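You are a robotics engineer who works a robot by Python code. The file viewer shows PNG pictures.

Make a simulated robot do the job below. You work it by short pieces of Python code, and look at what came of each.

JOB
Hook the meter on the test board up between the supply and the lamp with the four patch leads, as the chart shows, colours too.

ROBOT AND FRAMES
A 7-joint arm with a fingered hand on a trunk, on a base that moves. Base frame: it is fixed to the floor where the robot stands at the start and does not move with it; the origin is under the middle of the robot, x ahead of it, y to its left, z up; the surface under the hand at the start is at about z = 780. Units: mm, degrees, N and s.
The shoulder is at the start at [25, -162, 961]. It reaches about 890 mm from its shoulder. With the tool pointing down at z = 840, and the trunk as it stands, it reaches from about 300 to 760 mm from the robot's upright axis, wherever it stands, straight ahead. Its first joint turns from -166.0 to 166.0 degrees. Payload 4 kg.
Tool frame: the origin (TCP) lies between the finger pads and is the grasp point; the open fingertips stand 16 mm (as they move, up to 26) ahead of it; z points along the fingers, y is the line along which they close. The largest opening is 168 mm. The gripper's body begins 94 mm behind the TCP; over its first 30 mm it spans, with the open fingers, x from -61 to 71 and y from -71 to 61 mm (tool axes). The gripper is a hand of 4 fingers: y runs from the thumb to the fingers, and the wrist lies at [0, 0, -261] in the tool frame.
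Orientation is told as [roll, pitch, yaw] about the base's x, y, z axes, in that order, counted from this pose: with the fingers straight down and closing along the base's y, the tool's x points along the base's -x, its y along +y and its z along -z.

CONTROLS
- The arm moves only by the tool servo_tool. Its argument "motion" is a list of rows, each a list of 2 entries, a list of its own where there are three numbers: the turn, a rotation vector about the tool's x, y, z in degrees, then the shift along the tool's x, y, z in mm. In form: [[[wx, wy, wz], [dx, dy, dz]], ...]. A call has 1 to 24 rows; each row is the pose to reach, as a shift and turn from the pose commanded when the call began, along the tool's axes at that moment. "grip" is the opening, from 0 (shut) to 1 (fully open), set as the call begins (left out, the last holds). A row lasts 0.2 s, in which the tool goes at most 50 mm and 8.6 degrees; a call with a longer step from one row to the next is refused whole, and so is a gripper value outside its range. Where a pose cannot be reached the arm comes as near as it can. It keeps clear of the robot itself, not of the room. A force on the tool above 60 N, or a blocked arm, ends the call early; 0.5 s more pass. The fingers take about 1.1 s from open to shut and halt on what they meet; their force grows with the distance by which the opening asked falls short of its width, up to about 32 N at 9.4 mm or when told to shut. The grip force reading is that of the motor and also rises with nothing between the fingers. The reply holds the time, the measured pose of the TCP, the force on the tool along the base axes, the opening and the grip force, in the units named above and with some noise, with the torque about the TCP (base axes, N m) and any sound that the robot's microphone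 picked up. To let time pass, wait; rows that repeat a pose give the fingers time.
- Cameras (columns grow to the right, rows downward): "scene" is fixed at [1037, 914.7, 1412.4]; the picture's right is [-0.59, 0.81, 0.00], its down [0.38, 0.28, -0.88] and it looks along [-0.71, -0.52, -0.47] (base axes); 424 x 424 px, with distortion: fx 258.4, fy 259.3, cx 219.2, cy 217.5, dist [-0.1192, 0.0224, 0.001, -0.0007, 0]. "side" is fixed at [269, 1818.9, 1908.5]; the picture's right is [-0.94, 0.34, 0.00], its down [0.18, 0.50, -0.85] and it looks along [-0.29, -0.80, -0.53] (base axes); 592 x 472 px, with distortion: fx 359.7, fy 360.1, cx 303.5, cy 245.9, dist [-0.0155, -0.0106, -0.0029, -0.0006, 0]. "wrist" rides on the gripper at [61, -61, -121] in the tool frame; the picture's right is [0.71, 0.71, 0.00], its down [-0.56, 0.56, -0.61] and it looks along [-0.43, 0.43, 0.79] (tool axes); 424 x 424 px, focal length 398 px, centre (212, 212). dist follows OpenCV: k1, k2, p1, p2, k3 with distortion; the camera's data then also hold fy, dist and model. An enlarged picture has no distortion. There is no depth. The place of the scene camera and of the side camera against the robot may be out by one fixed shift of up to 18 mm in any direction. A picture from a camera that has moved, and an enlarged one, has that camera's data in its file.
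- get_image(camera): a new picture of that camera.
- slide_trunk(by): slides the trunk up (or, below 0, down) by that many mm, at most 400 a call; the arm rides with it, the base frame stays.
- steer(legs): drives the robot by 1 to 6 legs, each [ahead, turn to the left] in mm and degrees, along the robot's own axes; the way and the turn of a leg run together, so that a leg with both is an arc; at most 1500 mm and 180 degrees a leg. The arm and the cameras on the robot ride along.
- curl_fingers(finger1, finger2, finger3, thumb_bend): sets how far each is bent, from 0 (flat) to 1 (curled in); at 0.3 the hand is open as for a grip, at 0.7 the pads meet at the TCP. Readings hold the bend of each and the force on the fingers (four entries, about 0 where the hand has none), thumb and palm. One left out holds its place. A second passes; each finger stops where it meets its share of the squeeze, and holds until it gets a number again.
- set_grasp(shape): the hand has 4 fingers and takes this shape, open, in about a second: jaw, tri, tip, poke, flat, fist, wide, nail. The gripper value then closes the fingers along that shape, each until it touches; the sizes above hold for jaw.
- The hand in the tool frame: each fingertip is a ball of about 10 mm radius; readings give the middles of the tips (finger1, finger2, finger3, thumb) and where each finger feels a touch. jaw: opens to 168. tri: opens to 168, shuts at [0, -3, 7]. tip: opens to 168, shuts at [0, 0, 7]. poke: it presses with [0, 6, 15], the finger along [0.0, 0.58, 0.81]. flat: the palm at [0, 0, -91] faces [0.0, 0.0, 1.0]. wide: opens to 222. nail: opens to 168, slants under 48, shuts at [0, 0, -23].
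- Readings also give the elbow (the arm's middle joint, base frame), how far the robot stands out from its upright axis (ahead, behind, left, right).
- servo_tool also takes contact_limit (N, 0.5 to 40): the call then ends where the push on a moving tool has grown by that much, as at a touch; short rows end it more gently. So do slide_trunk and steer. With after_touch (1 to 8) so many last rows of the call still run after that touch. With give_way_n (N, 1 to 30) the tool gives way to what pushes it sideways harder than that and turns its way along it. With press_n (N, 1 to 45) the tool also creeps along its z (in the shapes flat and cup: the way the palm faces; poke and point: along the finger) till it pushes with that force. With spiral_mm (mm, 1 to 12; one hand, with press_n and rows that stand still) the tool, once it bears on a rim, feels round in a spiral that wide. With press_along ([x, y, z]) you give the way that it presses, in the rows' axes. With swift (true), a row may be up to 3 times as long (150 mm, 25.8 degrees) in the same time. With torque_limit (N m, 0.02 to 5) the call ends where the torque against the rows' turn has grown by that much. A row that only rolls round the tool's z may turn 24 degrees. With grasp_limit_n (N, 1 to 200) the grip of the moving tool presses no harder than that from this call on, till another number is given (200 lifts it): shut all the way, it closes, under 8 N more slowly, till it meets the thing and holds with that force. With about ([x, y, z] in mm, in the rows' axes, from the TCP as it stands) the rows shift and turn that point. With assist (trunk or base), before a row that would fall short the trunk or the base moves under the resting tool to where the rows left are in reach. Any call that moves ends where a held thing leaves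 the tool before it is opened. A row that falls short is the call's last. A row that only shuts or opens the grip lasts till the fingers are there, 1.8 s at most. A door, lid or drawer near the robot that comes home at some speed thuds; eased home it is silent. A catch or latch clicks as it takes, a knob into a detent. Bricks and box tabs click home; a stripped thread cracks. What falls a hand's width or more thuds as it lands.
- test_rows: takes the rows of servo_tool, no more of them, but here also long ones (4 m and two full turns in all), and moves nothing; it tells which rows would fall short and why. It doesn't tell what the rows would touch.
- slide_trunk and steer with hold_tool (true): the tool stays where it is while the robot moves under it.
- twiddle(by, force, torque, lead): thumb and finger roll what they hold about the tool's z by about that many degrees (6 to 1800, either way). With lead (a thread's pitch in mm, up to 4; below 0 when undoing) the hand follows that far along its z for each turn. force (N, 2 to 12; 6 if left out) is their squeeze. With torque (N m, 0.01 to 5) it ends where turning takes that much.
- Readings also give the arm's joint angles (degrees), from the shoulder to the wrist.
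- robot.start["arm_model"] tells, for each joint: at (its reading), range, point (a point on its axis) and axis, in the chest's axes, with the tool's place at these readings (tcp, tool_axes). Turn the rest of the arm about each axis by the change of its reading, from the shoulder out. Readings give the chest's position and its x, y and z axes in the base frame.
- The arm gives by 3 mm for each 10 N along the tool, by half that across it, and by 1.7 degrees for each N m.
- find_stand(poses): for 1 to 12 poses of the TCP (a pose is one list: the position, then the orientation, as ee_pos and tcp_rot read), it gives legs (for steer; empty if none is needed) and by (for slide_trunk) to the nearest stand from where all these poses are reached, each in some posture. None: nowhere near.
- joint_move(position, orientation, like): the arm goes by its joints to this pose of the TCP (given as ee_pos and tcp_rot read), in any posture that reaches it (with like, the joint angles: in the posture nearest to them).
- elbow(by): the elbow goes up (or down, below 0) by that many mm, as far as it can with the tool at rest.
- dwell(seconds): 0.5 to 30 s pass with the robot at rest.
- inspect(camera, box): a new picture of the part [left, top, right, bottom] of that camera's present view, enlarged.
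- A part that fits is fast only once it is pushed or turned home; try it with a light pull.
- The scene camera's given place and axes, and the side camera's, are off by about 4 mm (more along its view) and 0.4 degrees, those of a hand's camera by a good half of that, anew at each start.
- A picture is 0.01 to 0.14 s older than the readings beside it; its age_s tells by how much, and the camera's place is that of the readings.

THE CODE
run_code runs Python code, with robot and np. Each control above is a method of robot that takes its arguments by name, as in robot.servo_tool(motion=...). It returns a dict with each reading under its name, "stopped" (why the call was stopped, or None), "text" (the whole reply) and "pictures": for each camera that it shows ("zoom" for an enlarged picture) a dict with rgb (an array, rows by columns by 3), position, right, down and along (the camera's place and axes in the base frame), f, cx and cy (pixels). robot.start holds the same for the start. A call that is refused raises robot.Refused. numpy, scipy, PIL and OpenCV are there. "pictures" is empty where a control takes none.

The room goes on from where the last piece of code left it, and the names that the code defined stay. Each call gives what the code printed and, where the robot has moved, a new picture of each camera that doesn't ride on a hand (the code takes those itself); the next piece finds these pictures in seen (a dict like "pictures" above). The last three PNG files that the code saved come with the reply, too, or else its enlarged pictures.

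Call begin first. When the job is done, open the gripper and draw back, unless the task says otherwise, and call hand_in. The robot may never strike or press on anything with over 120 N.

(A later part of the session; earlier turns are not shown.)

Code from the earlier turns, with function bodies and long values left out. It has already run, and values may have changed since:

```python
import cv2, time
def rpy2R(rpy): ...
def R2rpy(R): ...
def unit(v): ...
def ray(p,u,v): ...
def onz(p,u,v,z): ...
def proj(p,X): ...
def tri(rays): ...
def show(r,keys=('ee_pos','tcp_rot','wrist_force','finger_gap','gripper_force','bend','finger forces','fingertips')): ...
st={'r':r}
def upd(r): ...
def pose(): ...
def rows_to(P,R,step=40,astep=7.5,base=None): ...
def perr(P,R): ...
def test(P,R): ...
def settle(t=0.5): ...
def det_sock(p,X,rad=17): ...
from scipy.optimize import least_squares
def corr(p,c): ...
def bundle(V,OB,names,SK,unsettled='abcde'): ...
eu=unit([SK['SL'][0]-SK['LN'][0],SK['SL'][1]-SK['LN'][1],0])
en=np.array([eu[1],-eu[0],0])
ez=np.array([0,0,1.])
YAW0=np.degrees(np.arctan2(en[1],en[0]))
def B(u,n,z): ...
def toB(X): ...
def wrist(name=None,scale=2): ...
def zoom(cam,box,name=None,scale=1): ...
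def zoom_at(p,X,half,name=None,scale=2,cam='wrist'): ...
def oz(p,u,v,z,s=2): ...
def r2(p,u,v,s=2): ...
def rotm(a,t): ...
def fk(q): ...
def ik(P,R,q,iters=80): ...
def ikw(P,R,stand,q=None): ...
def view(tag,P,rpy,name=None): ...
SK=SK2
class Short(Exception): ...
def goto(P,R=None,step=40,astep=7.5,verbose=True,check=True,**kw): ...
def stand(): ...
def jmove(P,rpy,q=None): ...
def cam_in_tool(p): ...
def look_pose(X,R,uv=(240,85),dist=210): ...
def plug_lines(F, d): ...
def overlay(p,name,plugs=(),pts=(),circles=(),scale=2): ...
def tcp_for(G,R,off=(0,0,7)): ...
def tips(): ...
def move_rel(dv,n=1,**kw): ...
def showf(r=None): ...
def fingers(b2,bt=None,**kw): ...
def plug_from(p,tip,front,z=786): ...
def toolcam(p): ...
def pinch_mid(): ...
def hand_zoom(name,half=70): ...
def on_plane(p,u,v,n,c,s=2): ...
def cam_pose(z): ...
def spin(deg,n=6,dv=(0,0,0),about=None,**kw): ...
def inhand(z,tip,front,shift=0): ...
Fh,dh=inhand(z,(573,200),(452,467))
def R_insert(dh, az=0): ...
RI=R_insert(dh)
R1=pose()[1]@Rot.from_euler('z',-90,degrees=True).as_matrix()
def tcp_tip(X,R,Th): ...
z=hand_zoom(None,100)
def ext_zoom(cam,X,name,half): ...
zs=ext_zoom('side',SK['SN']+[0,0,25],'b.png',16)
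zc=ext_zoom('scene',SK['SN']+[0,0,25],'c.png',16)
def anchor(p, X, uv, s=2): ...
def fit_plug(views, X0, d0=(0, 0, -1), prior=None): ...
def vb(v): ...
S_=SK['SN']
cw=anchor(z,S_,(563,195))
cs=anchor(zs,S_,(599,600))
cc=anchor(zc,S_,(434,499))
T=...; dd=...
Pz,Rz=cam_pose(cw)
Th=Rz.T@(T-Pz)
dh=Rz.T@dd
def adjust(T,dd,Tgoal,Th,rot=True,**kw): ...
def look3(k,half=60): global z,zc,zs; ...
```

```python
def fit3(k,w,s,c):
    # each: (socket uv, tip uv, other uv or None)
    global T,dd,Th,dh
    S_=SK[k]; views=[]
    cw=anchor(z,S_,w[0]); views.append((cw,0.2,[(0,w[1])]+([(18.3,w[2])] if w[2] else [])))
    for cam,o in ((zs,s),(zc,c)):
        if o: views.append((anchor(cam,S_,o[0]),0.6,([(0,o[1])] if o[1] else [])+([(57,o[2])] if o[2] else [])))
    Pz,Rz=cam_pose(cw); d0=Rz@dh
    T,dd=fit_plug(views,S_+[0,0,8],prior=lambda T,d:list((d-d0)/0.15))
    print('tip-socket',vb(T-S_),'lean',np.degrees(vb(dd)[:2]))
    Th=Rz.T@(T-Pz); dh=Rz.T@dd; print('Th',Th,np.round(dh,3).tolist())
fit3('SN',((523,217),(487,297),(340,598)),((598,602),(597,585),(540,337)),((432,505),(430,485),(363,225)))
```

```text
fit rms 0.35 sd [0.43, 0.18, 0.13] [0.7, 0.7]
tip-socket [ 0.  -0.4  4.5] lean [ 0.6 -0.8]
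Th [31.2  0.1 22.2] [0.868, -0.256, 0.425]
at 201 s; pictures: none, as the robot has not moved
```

```python
z0=pose()[0][2]-(T-S_)[2]
def down(mm,lim,lat=(0,0,0)):
    r=move_rel(np.array([0,0,-mm])+np.array(lat,float),max(1,int(round(mm))),contact_limit=lim)
    print('depth %.1f'%(z0-pose()[0][2]),'Fb',vb(np.array(r['wrist_force'])),'ff',r['finger forces'],r['fingertips'][1],r['fingertips'][3],(r['stopped'] or '')[:60], r.get('sound',''))
    return r
r=down(10,4,lat=0.3*en)
print(r['text'])
look3('SN')
```

```text
depth 6.4 Fb [ 0.3 -0.3  0.7] ff [0.0, 11.1, 0.1, 0.0, 10.8, 0.0] [0.3, 22.0, 11.7] [0.4, -0.6, 2.8]  
clock: 203.5
ee_pos: [372.7, -325.9, 856.1]
tcp_rot: [31.2, -59.3, -57.9]
wrist_force: [-0.1, 0.4, 0.7]
ft_torque: [0.02, -0.02, -0.03]
finger_gap: 15.7
gripper_force: 10.7
shape: fingers
bend: [0.87, 0.63, 1.0, 0.73]
finger forces: [0.0, 11.1, 0.1, 0.0, 10.8, 0.0]
fingertips: [[-16.3, -0.2, -23.2], [0.3, 22.0, 11.7], [22.8, 0.3, -55.0], [0.4, -0.6, 2.8]]
touch: [-, [-1.3, 17.6, 9.2], -, [-0.1, 4.6, 6.0]]
joint angles: [93.3, -83.3, 29.1, 136.6, 17.4, -48.0, -54.1]
elbow: [57.9, -192.5, 1236.5]
joints allow a turn about the tool's z of: [230.0, -120.0]
trunk travel left (down, up): [-511.0, 79.0]
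robot x, y, heading: [-150.6, 3.0, 0.1]
stands out: [557.0, 255.0, 267.0, 363.0]
chest position: [-150.5, 0.2, 1024.7]
chest axes: [[1.0, -0.0003, 0.0], [0.0003, 1.0, 0.0001], [0.0, -0.0001, 1.0]]
at 204 s; pictures: scene, side, a.png, b.png, c.png
```

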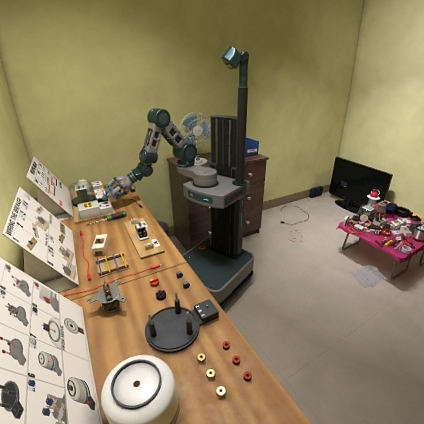

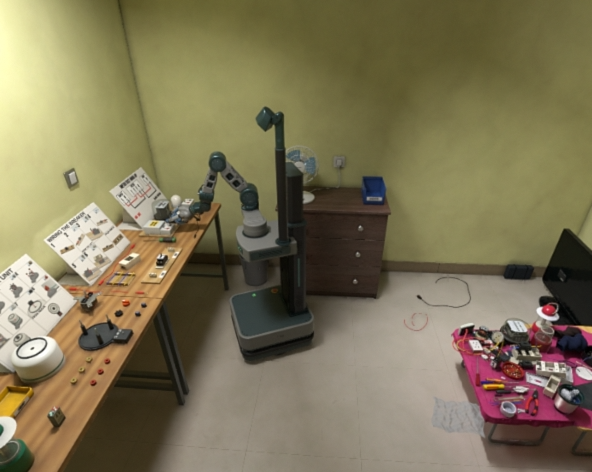

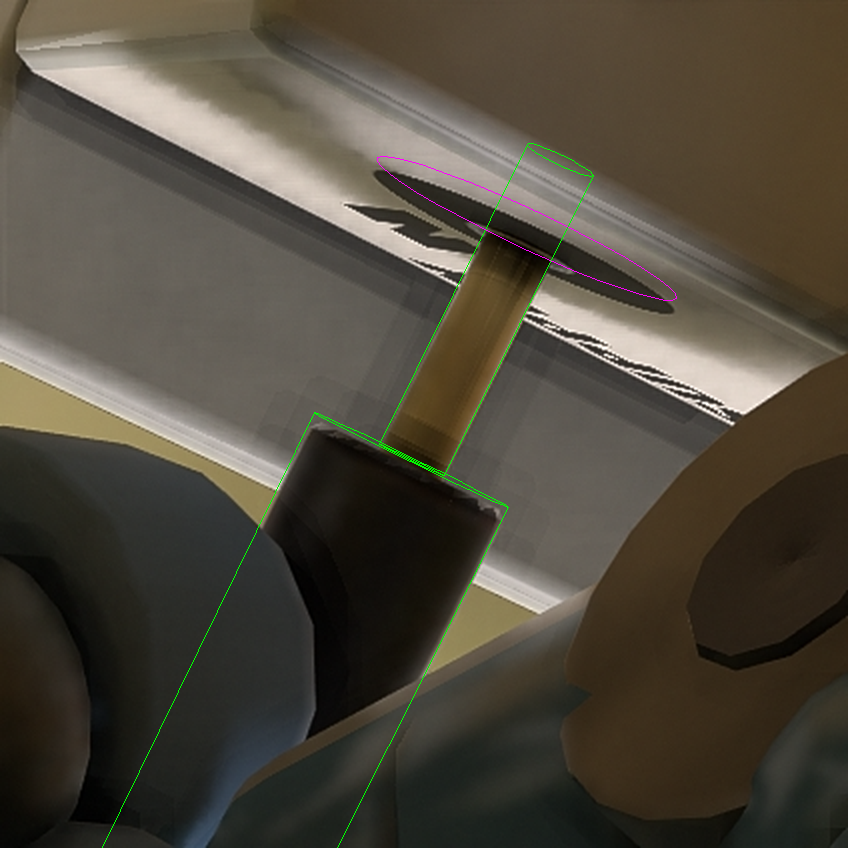

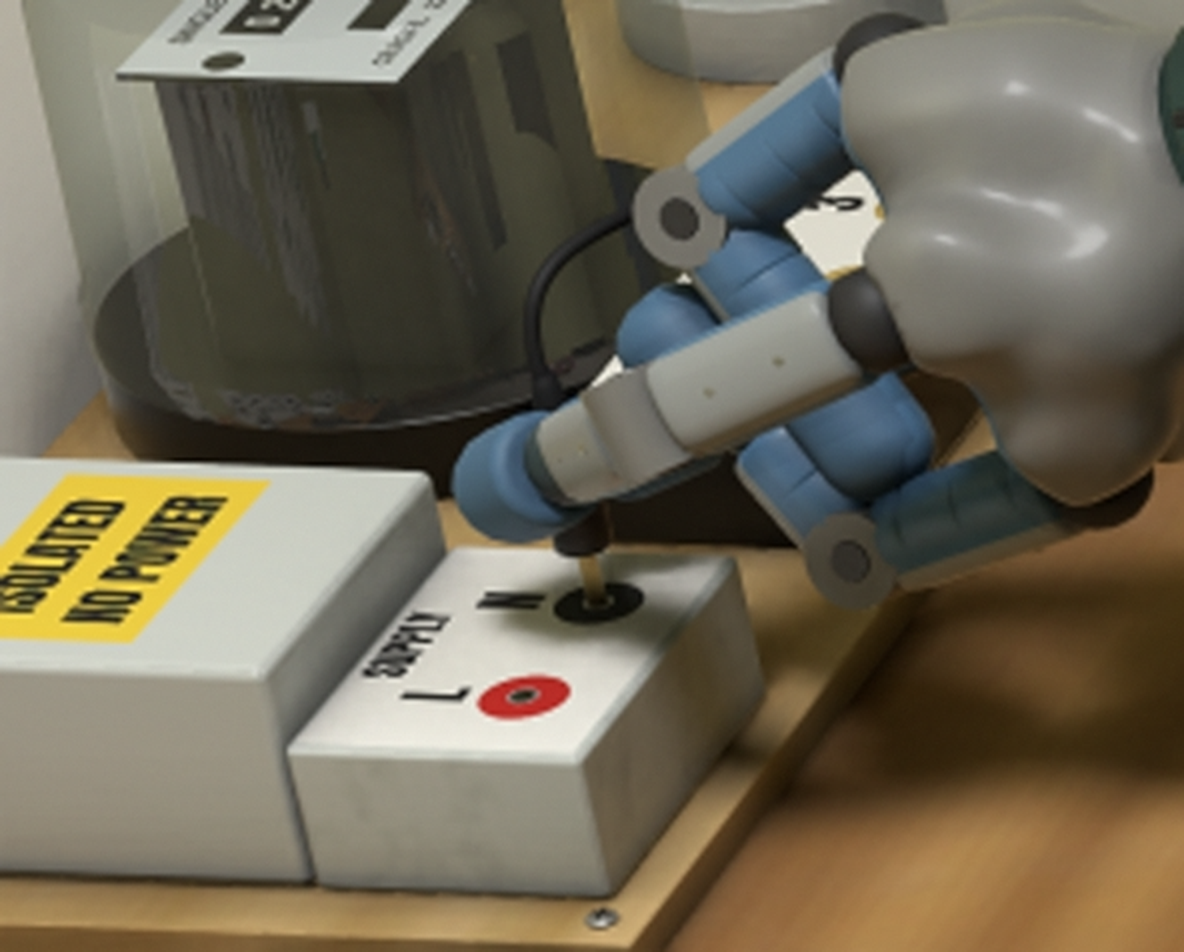

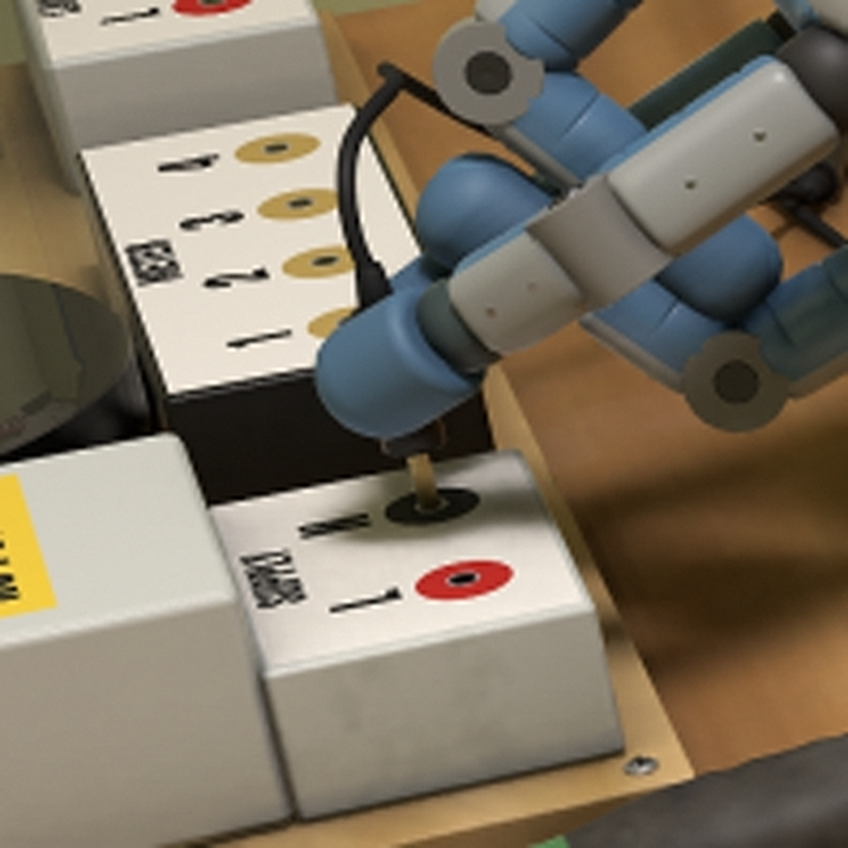

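```python
for i in range(5):
    r=down(3,5)
    if 'sound' in r['text'].lower() or 'click' in r['text']: print(r['text'])
    if r['wrist_force'][2]>7: break
look3('SN')
```

```text
depth 6.4 Fb [-1.3  0.2  3. ] ff [0.1, 11.1, 0.0, 0.0, 11.0, 0.0] [0.3, 22.0, 11.7] [0.4, -0.6, 2.8]  
depth 10.3 Fb [-0.5  0.1  3.8] ff [0.0, 11.1, 0.0, 0.0, 10.9, 0.1] [0.4, 23.1, 9.8] [0.4, -0.6, 2.8]  
depth 12.4 Fb [ 0.4 -0.6  4.5] ff [0.1, 11.1, 0.1, 0.1, 11.0, 0.0] [0.4, 23.1, 9.8] [0.4, -0.6, 2.8]  
depth 15.8 Fb [-1.5  0.8  6.8] ff [0.0, 11.1, 0.0, 0.0, 11.9, 0.0] [0.4, 23.1, 9.8] [0.1, 1.6, 1.2]  
depth 16.2 Fb [-1.7 -0.7  9.9] ff [0.1, 11.0, 0.1, 0.0, 12.7, 0.0] [0.4, 23.1, 9.8] [0.0, 1.7, 0.9]
at 208 s; pictures: scene, side, a.png, b.png, c.png
```

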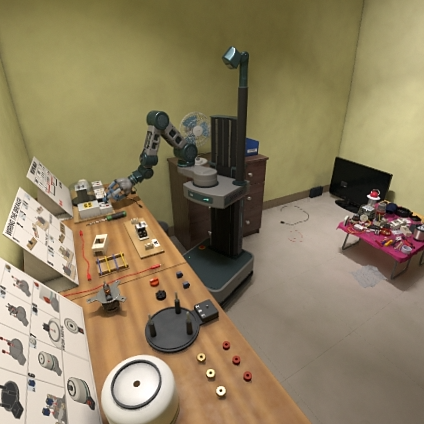

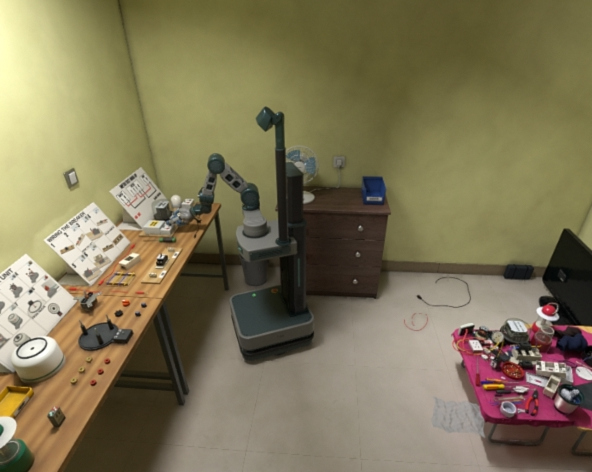

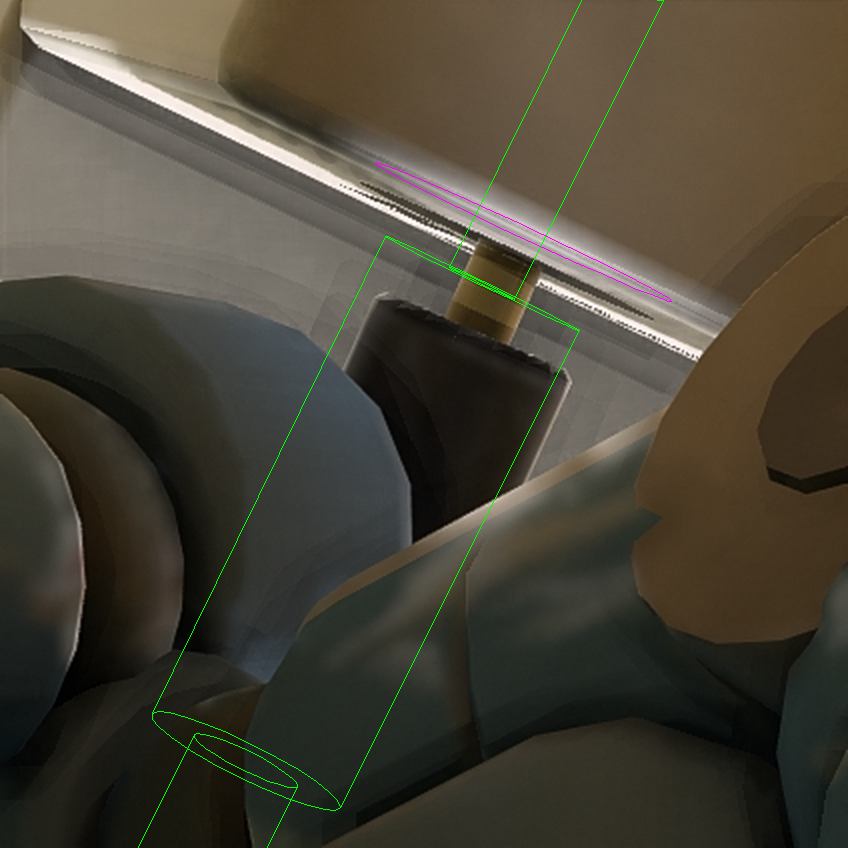

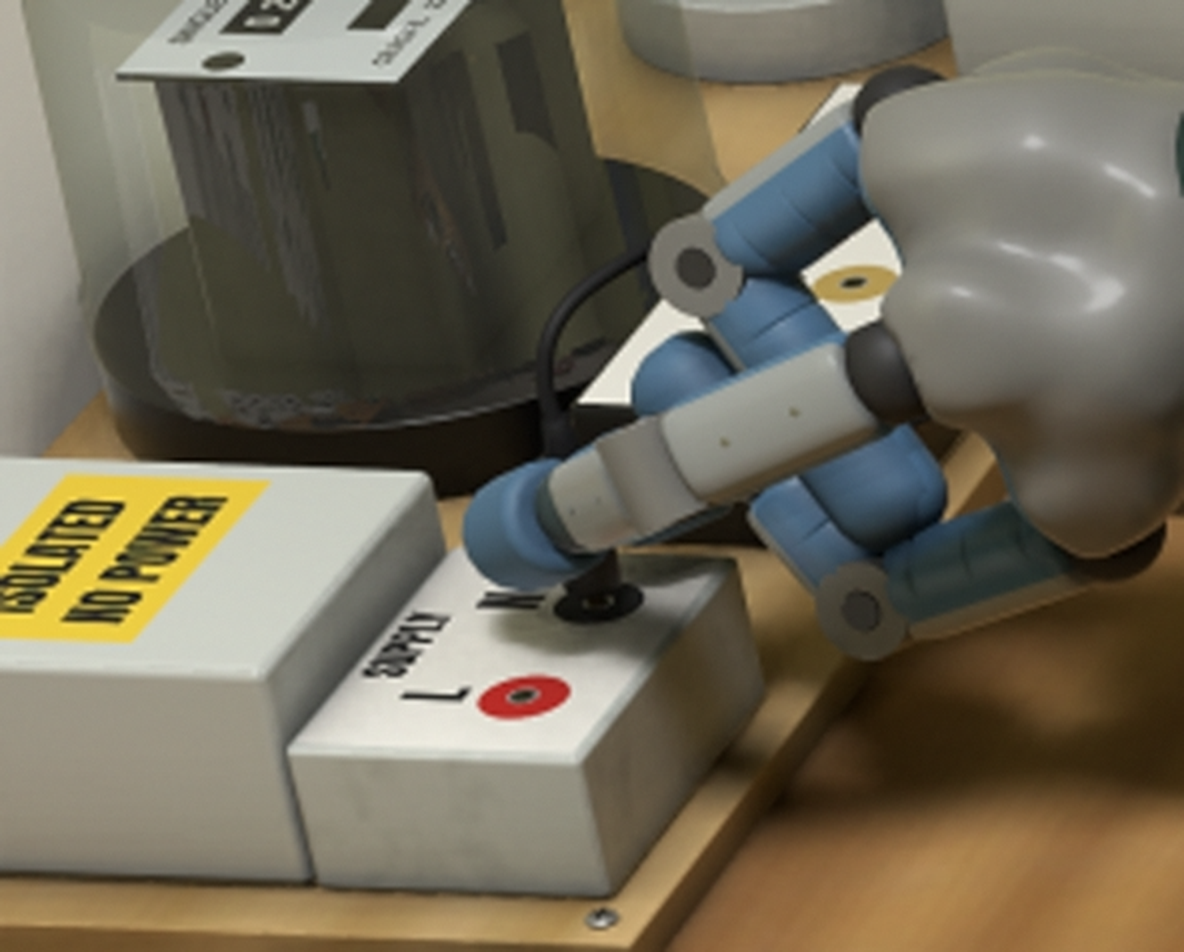

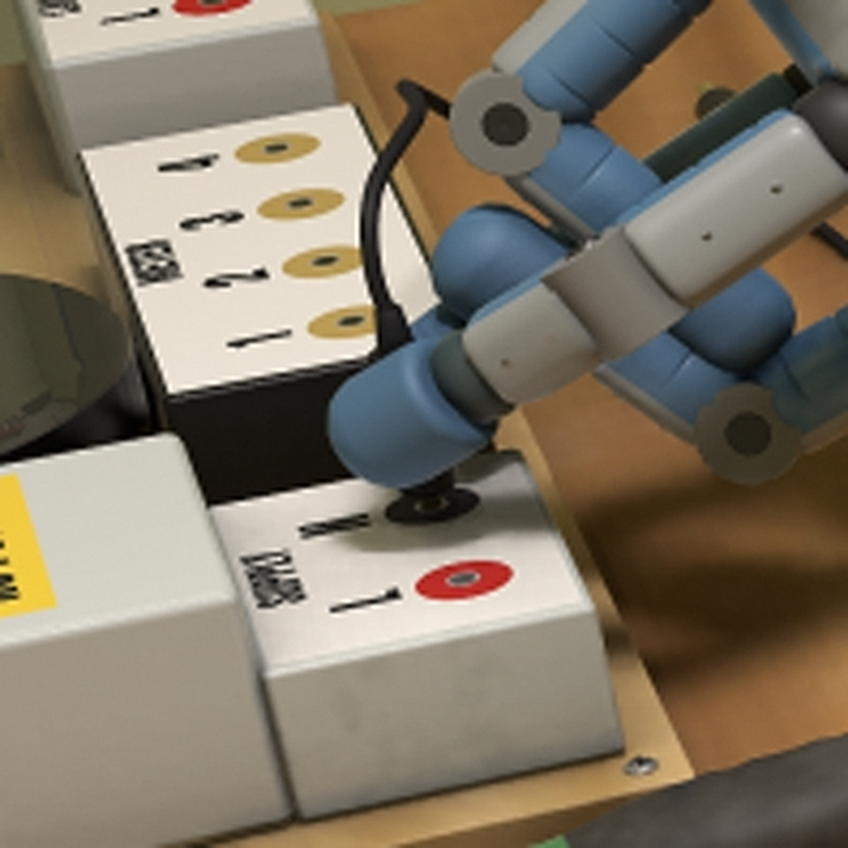

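```python
print(st['r']['ft_torque'])
r=move_rel([0,0,3],2,grasp_limit_n=200); showf()
fingers(0.75); settle(); showf()
for i in range(4):
    r=down(2,6)
    if 'click' in r['text']: print(r['text'])
    if r['wrist_force'][2]>16: break
look3('SN')
```

```text
[0.06, -0.14, -0.02]
F [1.2, 0.1, 0.3] gf 7.3 bend 0.67 0.71 ff [0.1, 8.0, 0.1, 0.1, 6.9, 0.0] tips [-0.2, 16.5, 7.3] [-0.1, -10.5, 5.9] z 847.1 840.3 touch [[-0.5, 9.4, 7.3], [1.7, -2.1, 7.5]] stopped in row 2: the held thing left the tool; th
F [-0.8, -4.0, -1.5] gf 14.1 bend 0.63 0.73 ff [0.1, 12.6, 0.0, 0.0, 15.8, 0.0] tips [0.1, 20.5, 10.8] [-0.2, -1.5, 3.0] z 845.4 843.2 touch [[-0.2, 16.9, 7.3], [1.8, 4.2, 5.8]] 
F [-1.6, -4.7, -1.3] gf 14.6 bend 0.63 0.73 ff [0.0, 12.6, 0.0, 0.0, 16.0, 0.0] tips [0.1, 20.5, 10.8] [-0.2, -1.5, 3.0] z 845.4 843.2 touch [[0.1, 16.9, 7.5], [0.5, 4.3, 5.6]] 
depth 18.2 Fb [-5.2  2.   2.8] ff [0.1, 12.8, 0.0, 0.1, 16.2, 0.0] [0.1, 20.5, 10.8] [-0.4, -0.9, 3.2]  
depth 19.9 Fb [-4.8 -0.4  5.2] ff [0.1, 13.2, 0.0, 0.0, 16.7, 0.0] [0.1, 20.5, 10.8] [-0.4, -0.9, 3.2]  
depth 21.2 Fb [-5.7  0.2  8.9] ff [0.0, 13.3, 0.1, 0.0, 18.8, 0.0] [0.1, 20.5, 10.8] [0.3, -0.9, 2.7]  
depth 21.3 Fb [-7.1  1.8 11. ] ff [0.1, 13.3, 0.0, 0.0, 19.2, 0.1] [-0.3, 21.8, 10.0] [-1.3, 0.4, 1.8]
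at 213 s; pictures: scene, side, a.png, b.png, c.png
```

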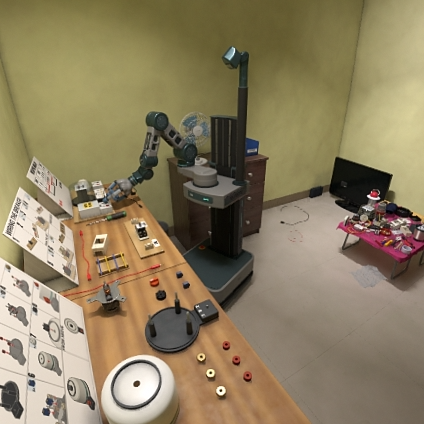

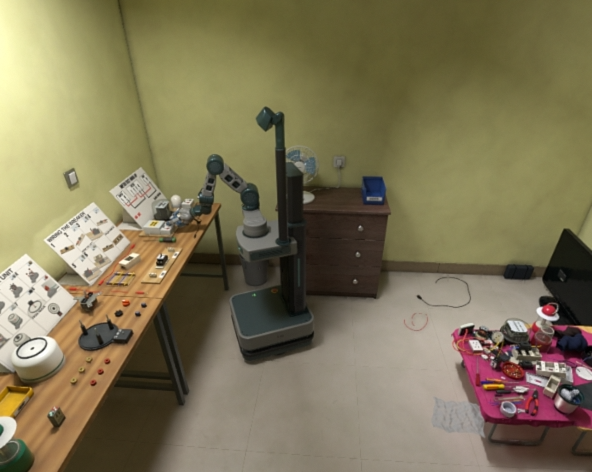

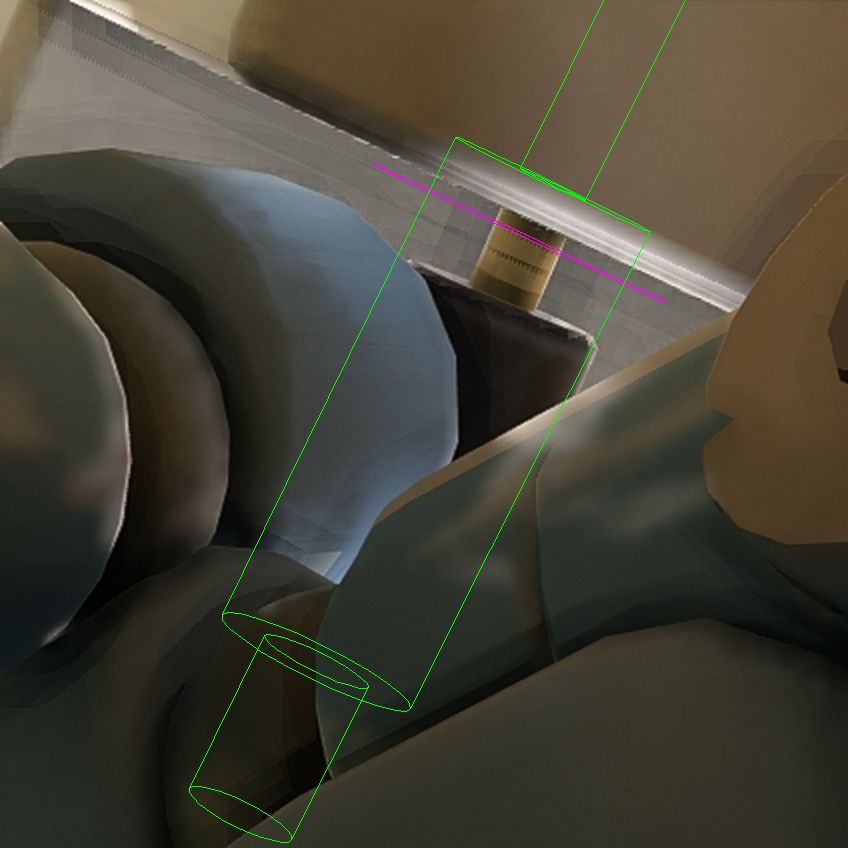

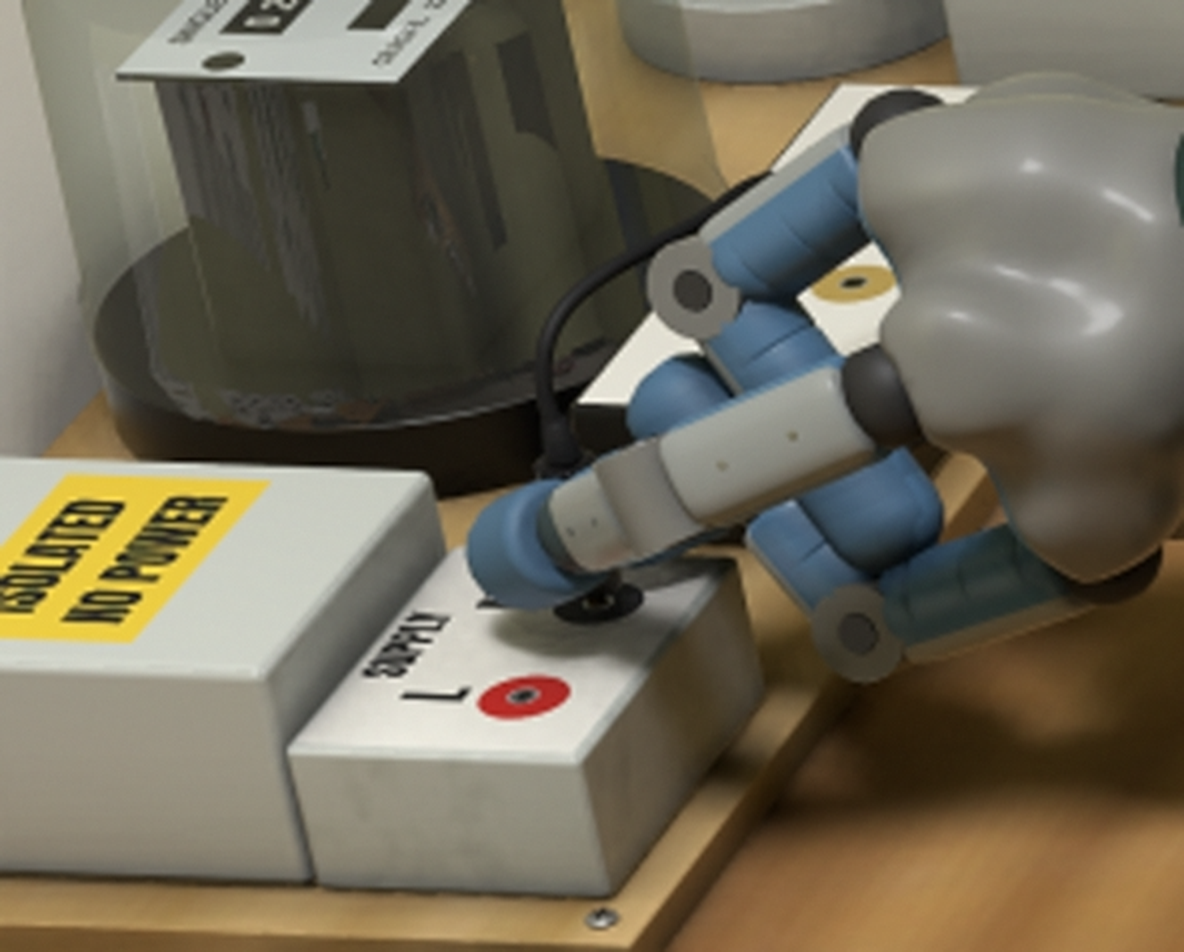

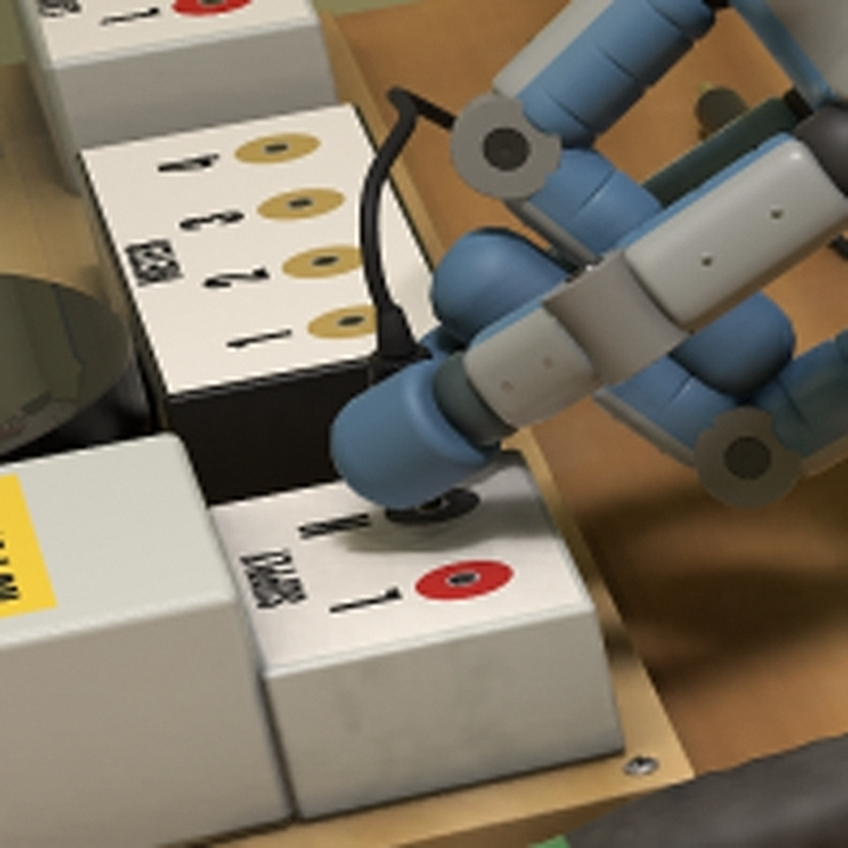

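```python
r=move_rel([0,0,2],2); showf()
fingers(0.61,0.66); settle(); showf()
r=move_rel([0,0,10],3); showf()
RP=rpy2R([0,-55,YAW0])
Pp=tcp_for(S_+[0,0,46],RP)
fingers(0.62,0.62); 
goto(Pp,RP,5,3,contact_limit=5); showf()
settle()
p=wrist(); z=zoom_at(p,S_+[0,0,25],90); overlay(z,'a.png',[(S_+[0,0,4.7],-ez)],pts=tips()[[1,3]],circles=[(S_,9)])
zs=ext_zoom('side',S_+[0,0,25],'b.png',14); zc=ext_zoom('scene',S_+[0,0,25],'c.png',14)
```

```text
F [-1.9, -6.6, 8.6] gf 16.3 bend 0.63 0.75 ff [0.0, 13.3, 0.0, 0.0, 18.6, 0.1] tips [-0.3, 21.8, 10.0] [-1.3, 0.4, 1.8] z 843.3 841.9 touch [[-0.7, 17.1, 6.8], [0.2, 5.5, 5.6]] 
F [-1.3, -2.7, 2.0] gf 1.8 bend 0.61 0.67 ff [0.0, 0.0, 0.0, 0.1, 3.5, 0.0] tips [-0.1, 27.1, 8.8] [0.6, -21.9, 9.6] z 843.1 829.0 touch [[5.7, -18.8, 13.0]] 
F [-0.8, -6.9, -0.9] gf 3.3 bend 0.61 0.64 ff [0.1, 0.0, 0.0, 0.0, 7.1, 0.1] tips [-0.3, 27.7, 8.5] [-0.6, -16.0, 3.3] z 843.1 833.9 touch [[5.9, -16.1, 14.5]] 
F [0.6, 0.7, 0.5] gf 0.1 bend 0.61 0.65 ff [0.0, 0.0, 0.0, 0.0, 0.0, 0.0] tips [-0.5, 28.0, 6.9] [-0.2, -17.6, 6.2] z 853.3 841.0 touch [] 
F [0.9, -0.7, 0.9] gf 0.0 bend 0.62 0.62 ff [0.1, 0.0, 0.0, 0.0, 0.0, 0.0] tips [0.0, 26.0, 6.5] [0.2, -25.6, 5.8] z 852.6 838.8 touch [] 
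goto [ 377.6 -316.5  873.4] err [ 0.2 -0.8 -0.2] 0.3 F [0.5, -0.3, 0.3] q [90.7, -80.7, 18.8, 134.4, 12.4, -27.0, -76.5] 
F [0.5, -0.3, 0.3] gf 0.1 bend 0.62 0.62 ff [0.0, 0.0, 0.0, 0.0, 0.1, 0.0] tips [0.0, 26.0, 6.5] [0.2, -25.6, 5.8] z 869.9 870.1 touch []
at 220 s; pictures: scene, side, a.png, b.png, c.png
```

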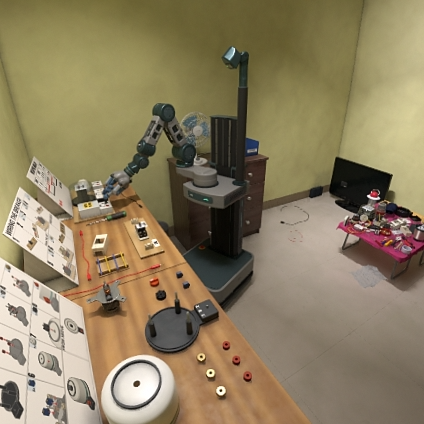

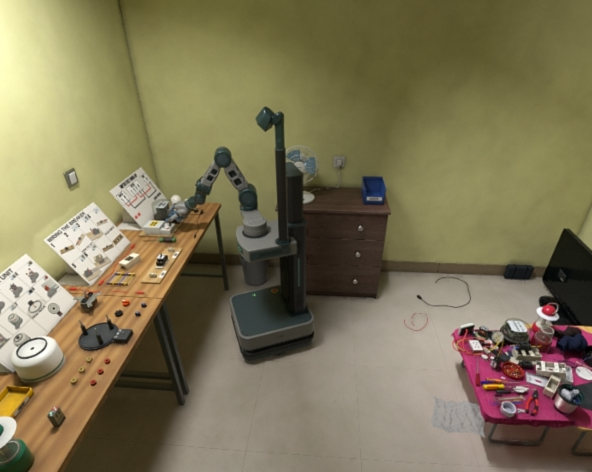

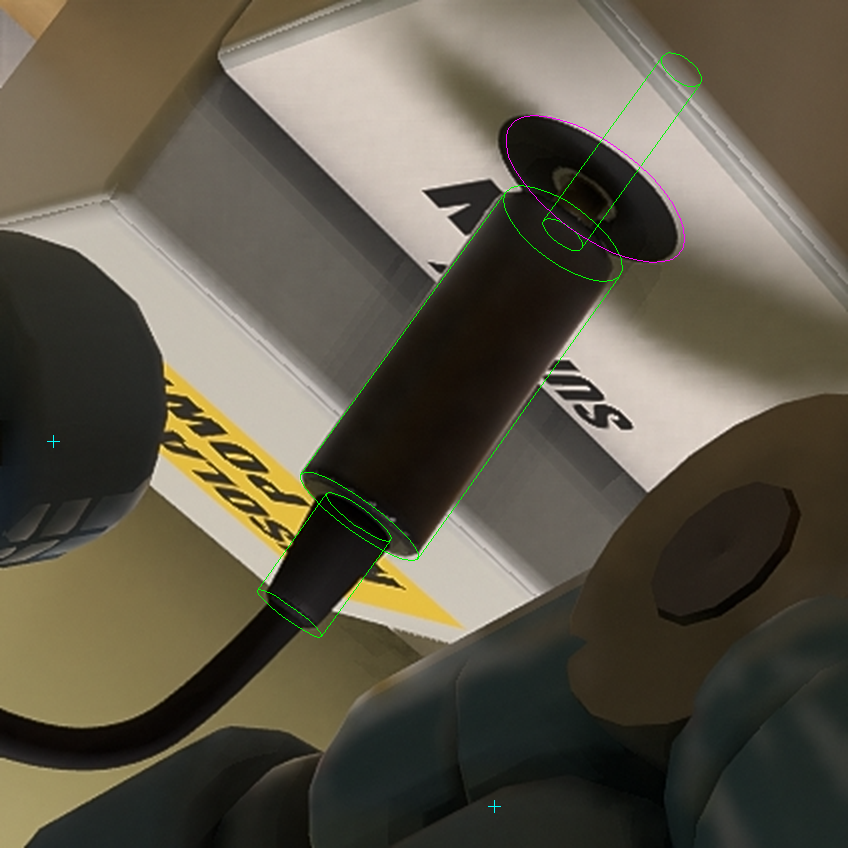

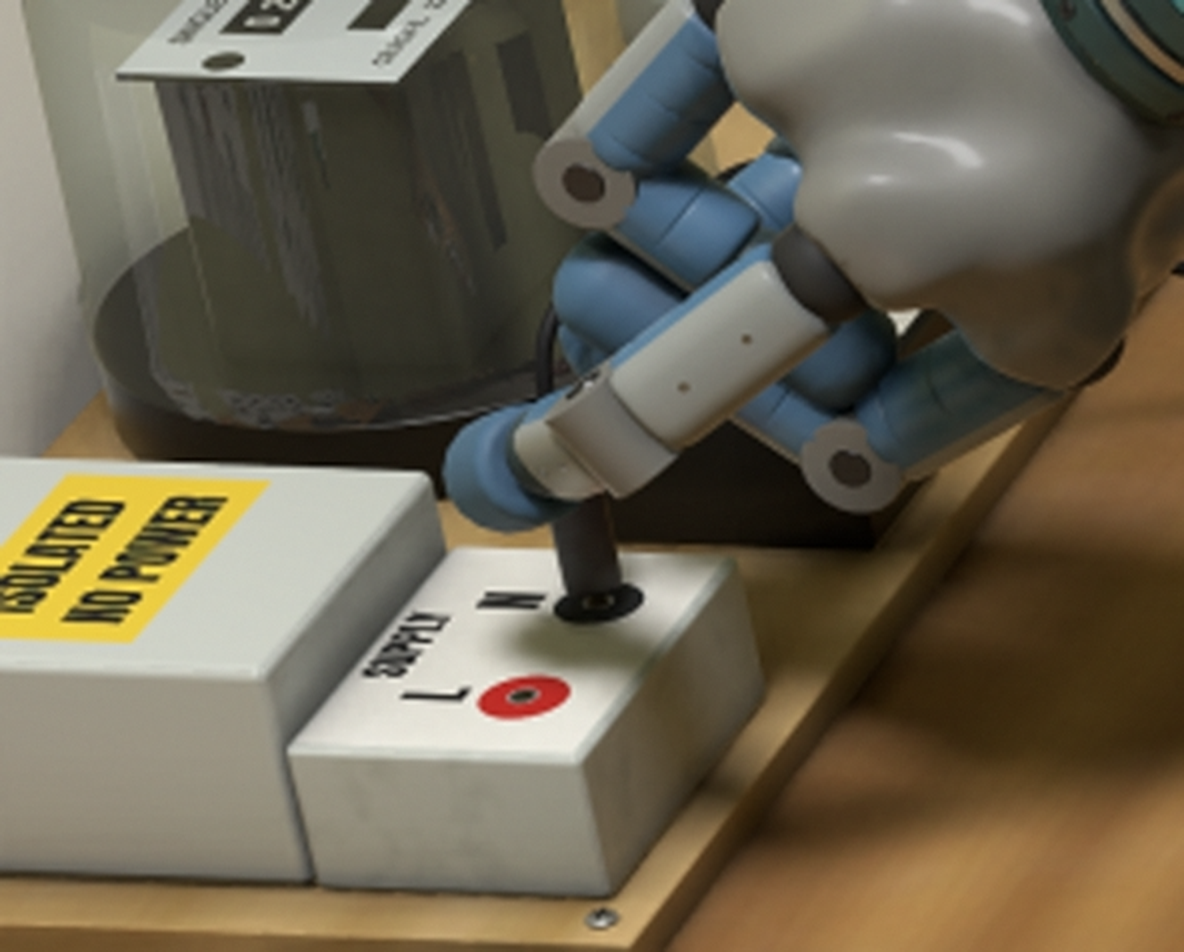

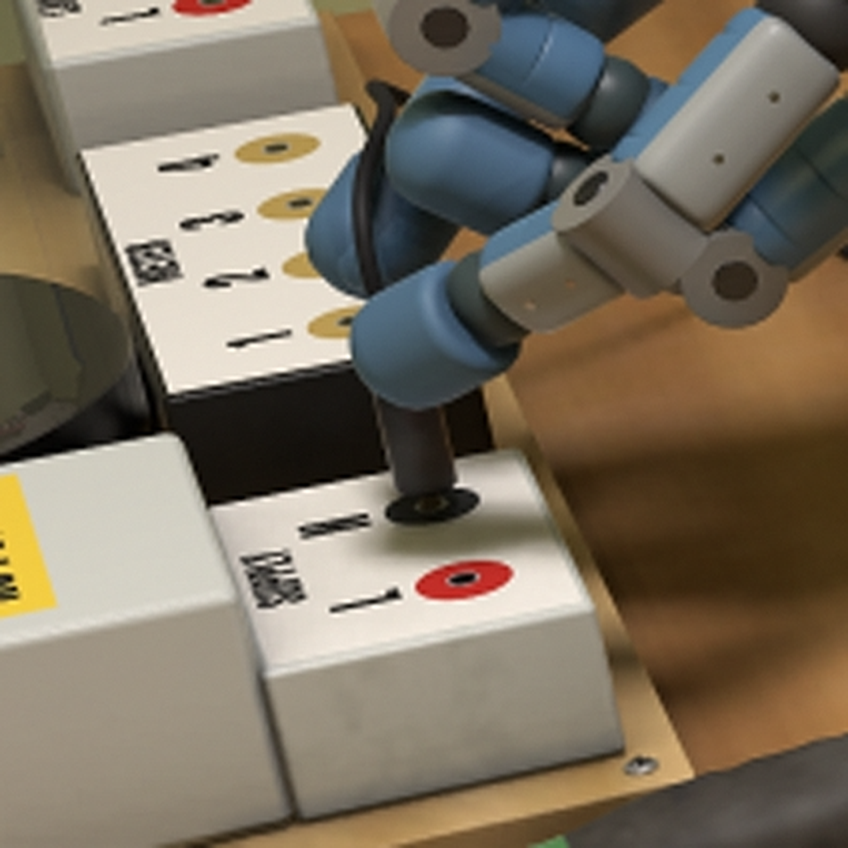

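```python
fingers(0.70); settle(); showf()
def gapzoom(k,name='a.png',gap=None):
    p=wrist(); z=zoom_at(p,SK[k]+[0,0,10],60)
    overlay(z,name,[(SK[k]+[0,0,gap],-ez)] if gap is not None else [],circles=[(SK[k],9)]); return z
def push(mm,lim):
    r=move_rel([0,0,-mm],max(1,int(round(mm))),contact_limit=lim); t=tips()
    print('tipz %.1f %.1f'%(t[1,2]-823.5,t[3,2]-823.5),'Fb',vb(np.array(r['wrist_force'])),'ff',r['finger forces'],r['fingertips'][1],r['fingertips'][3],(r['stopped'] or '')[:50],[l for l in r['text'].split('\n') if 'sound' in l or 'click' in l or 'hear' in l])
    return r
for i in range(8):
    r=push(2,8)
    if r['wrist_force'][2]>15: break
z=gapzoom('SN',gap=4.7)
zs=ext_zoom('side',S_+[0,0,25],'b.png',14)
```

```text
F [-1.2, 1.0, 0.7] gf 2.6 bend 0.69 0.7 ff [0.0, 2.2, 0.0, 0.1, 2.2, 0.0] tips [0.3, 10.4, 8.2] [0.1, -10.1, 7.4] z 869.5 870.1 touch [[1.3, 3.1, 9.5], [0.5, -1.4, 9.9]] 
F [0.3, 0.7, 0.2] gf 3.7 bend 0.7 0.69 ff [0.0, 3.3, 0.0, 0.0, 3.3, 0.1] tips [-0.2, 9.0, 7.4] [0.2, -11.0, 6.5] z 870.1 870.3 touch [[0.7, 1.2, 9.1], [-0.5, -4.0, 8.6]] 
tipz 46.2 46.3 Fb [0.2 0.2 4. ] ff [0.0, 4.0, 0.0, 0.0, 3.9, 0.0] [-0.2, 9.0, 7.4] [0.2, -11.0, 6.5]  []
tipz 45.8 46.0 Fb [ 0.6 -0.3  7.3] ff [0.0, 4.2, 0.0, 0.1, 4.4, 0.0] [-0.2, 9.0, 7.4] [0.2, -11.0, 6.5]  []
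tipz 47.3 47.5 Fb [-0.  -0.3  8.6] ff [0.0, 4.4, 0.0, 0.0, 4.7, 0.0] [-0.2, 9.0, 7.4] [0.2, -11.0, 6.5]  []
tipz 40.5 41.0 Fb [-1.5 -1.3  4.3] ff [0.0, 1.6, 0.0, 0.0, 4.7, 0.0] [0.1, 12.5, 7.2] [-0.6, -8.6, 7.3]  []
tipz 40.7 41.3 Fb [ 1.9 -2.7  9. ] ff [0.1, 6.8, 0.0, 0.1, 5.1, 0.0] [0.0, 8.6, 7.2] [-0.6, -10.9, 6.8]  []
tipz 40.8 40.6 Fb [-0.7 -2.2 10.3] ff [0.0, 6.7, 0.0, 0.0, 7.1, 0.0] [-0.3, 9.3, 6.4] [0.0, -9.8, 6.2]  []
tipz 39.3 39.4 Fb [-0.6 -4.4 14.6] ff [0.0, 7.3, 0.1, 0.1, 10.1, 0.0] [-0.2, 10.7, 6.4] [-0.6, -9.1, 6.8]  []
tipz 37.1 37.2 Fb [-0.  -2.3 10.7] ff [0.1, 6.7, 0.0, 0.0, 8.6, 0.0] [-0.2, 10.7, 6.4] [-0.6, -9.1, 6.8]  ['heard: snap']
at 228 s; pictures: scene, side, a.png, b.png
```

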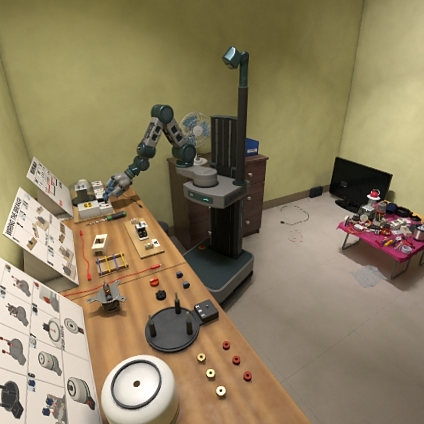

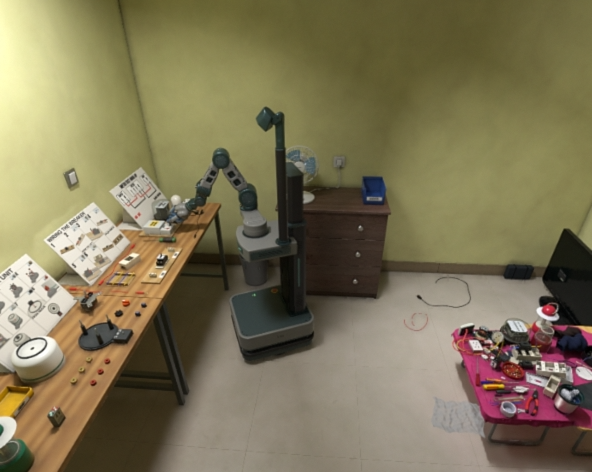

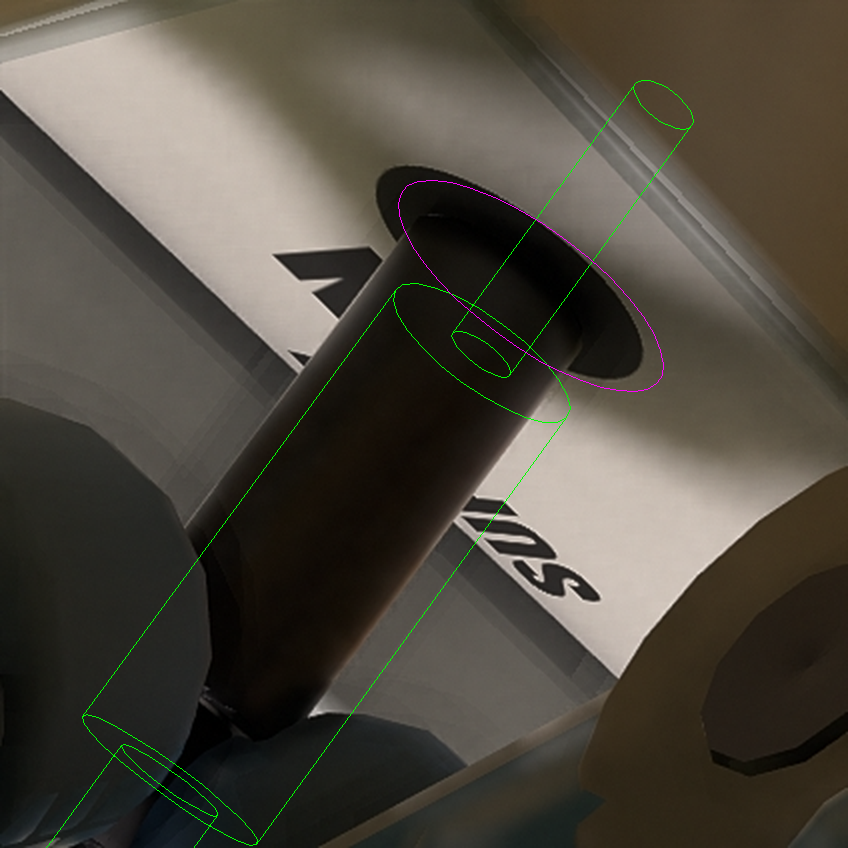

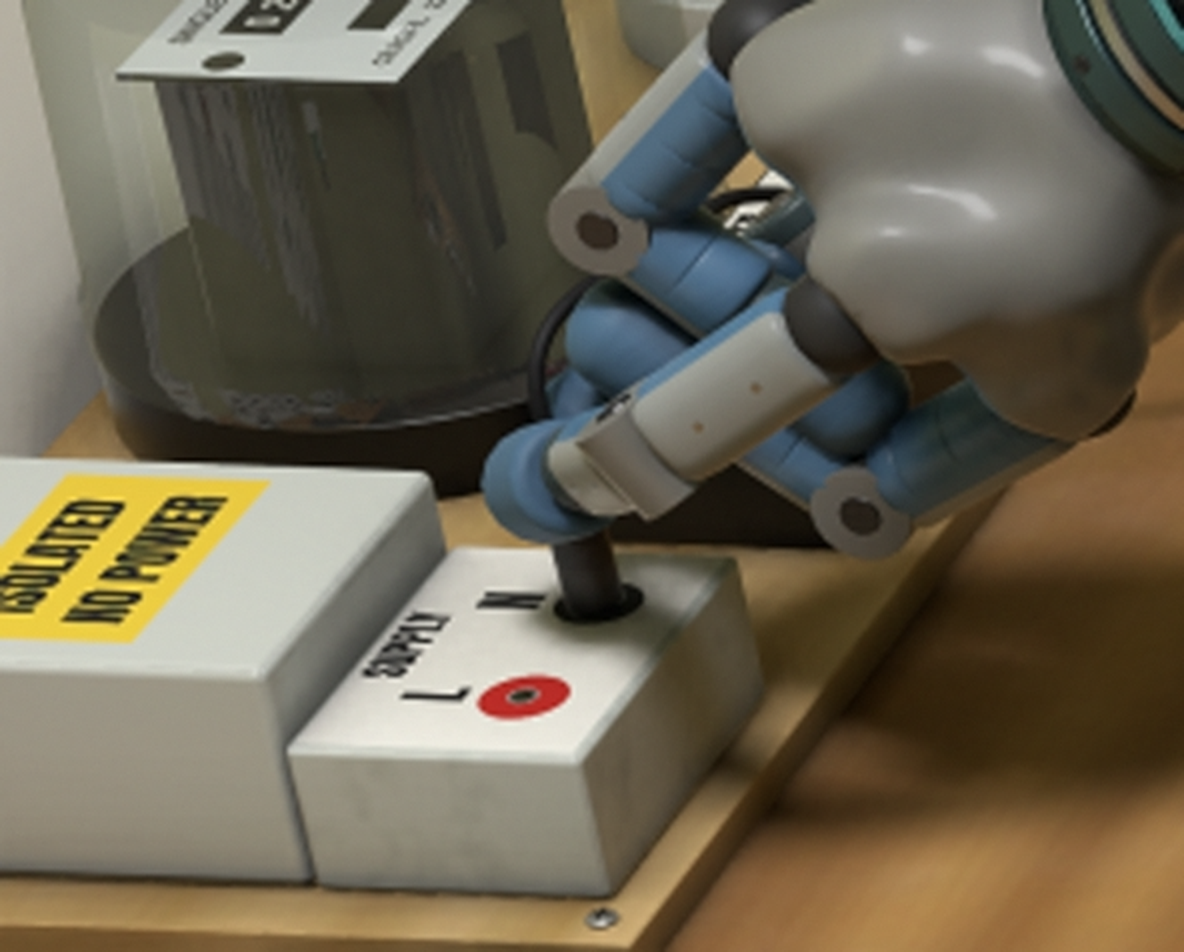

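```python
r=push(2,8); r=push(1,8)
r=move_rel([0,0,5],3); showf()
fingers(0.64); 
r=move_rel(-25*en+5*ez,5); showf(); settle()
z=gapzoom('SN',gap=0.5)
r=move_rel(-50*en+30*ez,5); settle()
zoom('side',[150,185,230,250],'b.png',2)
zoom('scene',[85,160,155,230],'c.png',2)
```

```text
tipz 36.9 37.0 Fb [-1.3 -3.6 15.1] ff [0.0, 7.7, 0.0, 0.0, 10.3, 0.0] [-0.2, 10.7, 6.4] [-0.6, -9.1, 6.8]  []
tipz 36.7 36.8 Fb [-1.4 -3.5 16.6] ff [0.0, 8.6, 0.1, 0.1, 11.1, 0.0] [-0.2, 10.7, 6.4] [-0.6, -9.1, 6.8]  []
F [-1.6, 0.0, 9.2] gf 6.7 bend 0.69 0.7 ff [0.1, 5.7, 0.0, 0.0, 7.7, 0.0] tips [-0.2, 10.7, 6.4] [-0.6, -9.1, 6.8] z 860.7 860.8 touch [[3.0, 6.1, 10.7], [2.7, -4.5, 11.1]] 
F [0.1, 0.1, -1.0] gf 0.1 bend 0.64 0.63 ff [0.1, 0.0, 0.0, 0.0, 0.0, 0.0] tips [0.5, 21.6, 7.0] [0.2, -23.1, 5.4] z 854.5 855.6 touch [] 
F [0.7, 0.9, 0.2] gf 0.0 bend 0.64 0.64 ff [0.0, 0.1, 0.0, 0.0, 0.1, 0.1] tips [0.5, 21.6, 7.0] [0.5, -22.1, 5.4] z 861.3 862.2 touch []
at 235 s; pictures: scene, side, a.png, b.png, c.png
```

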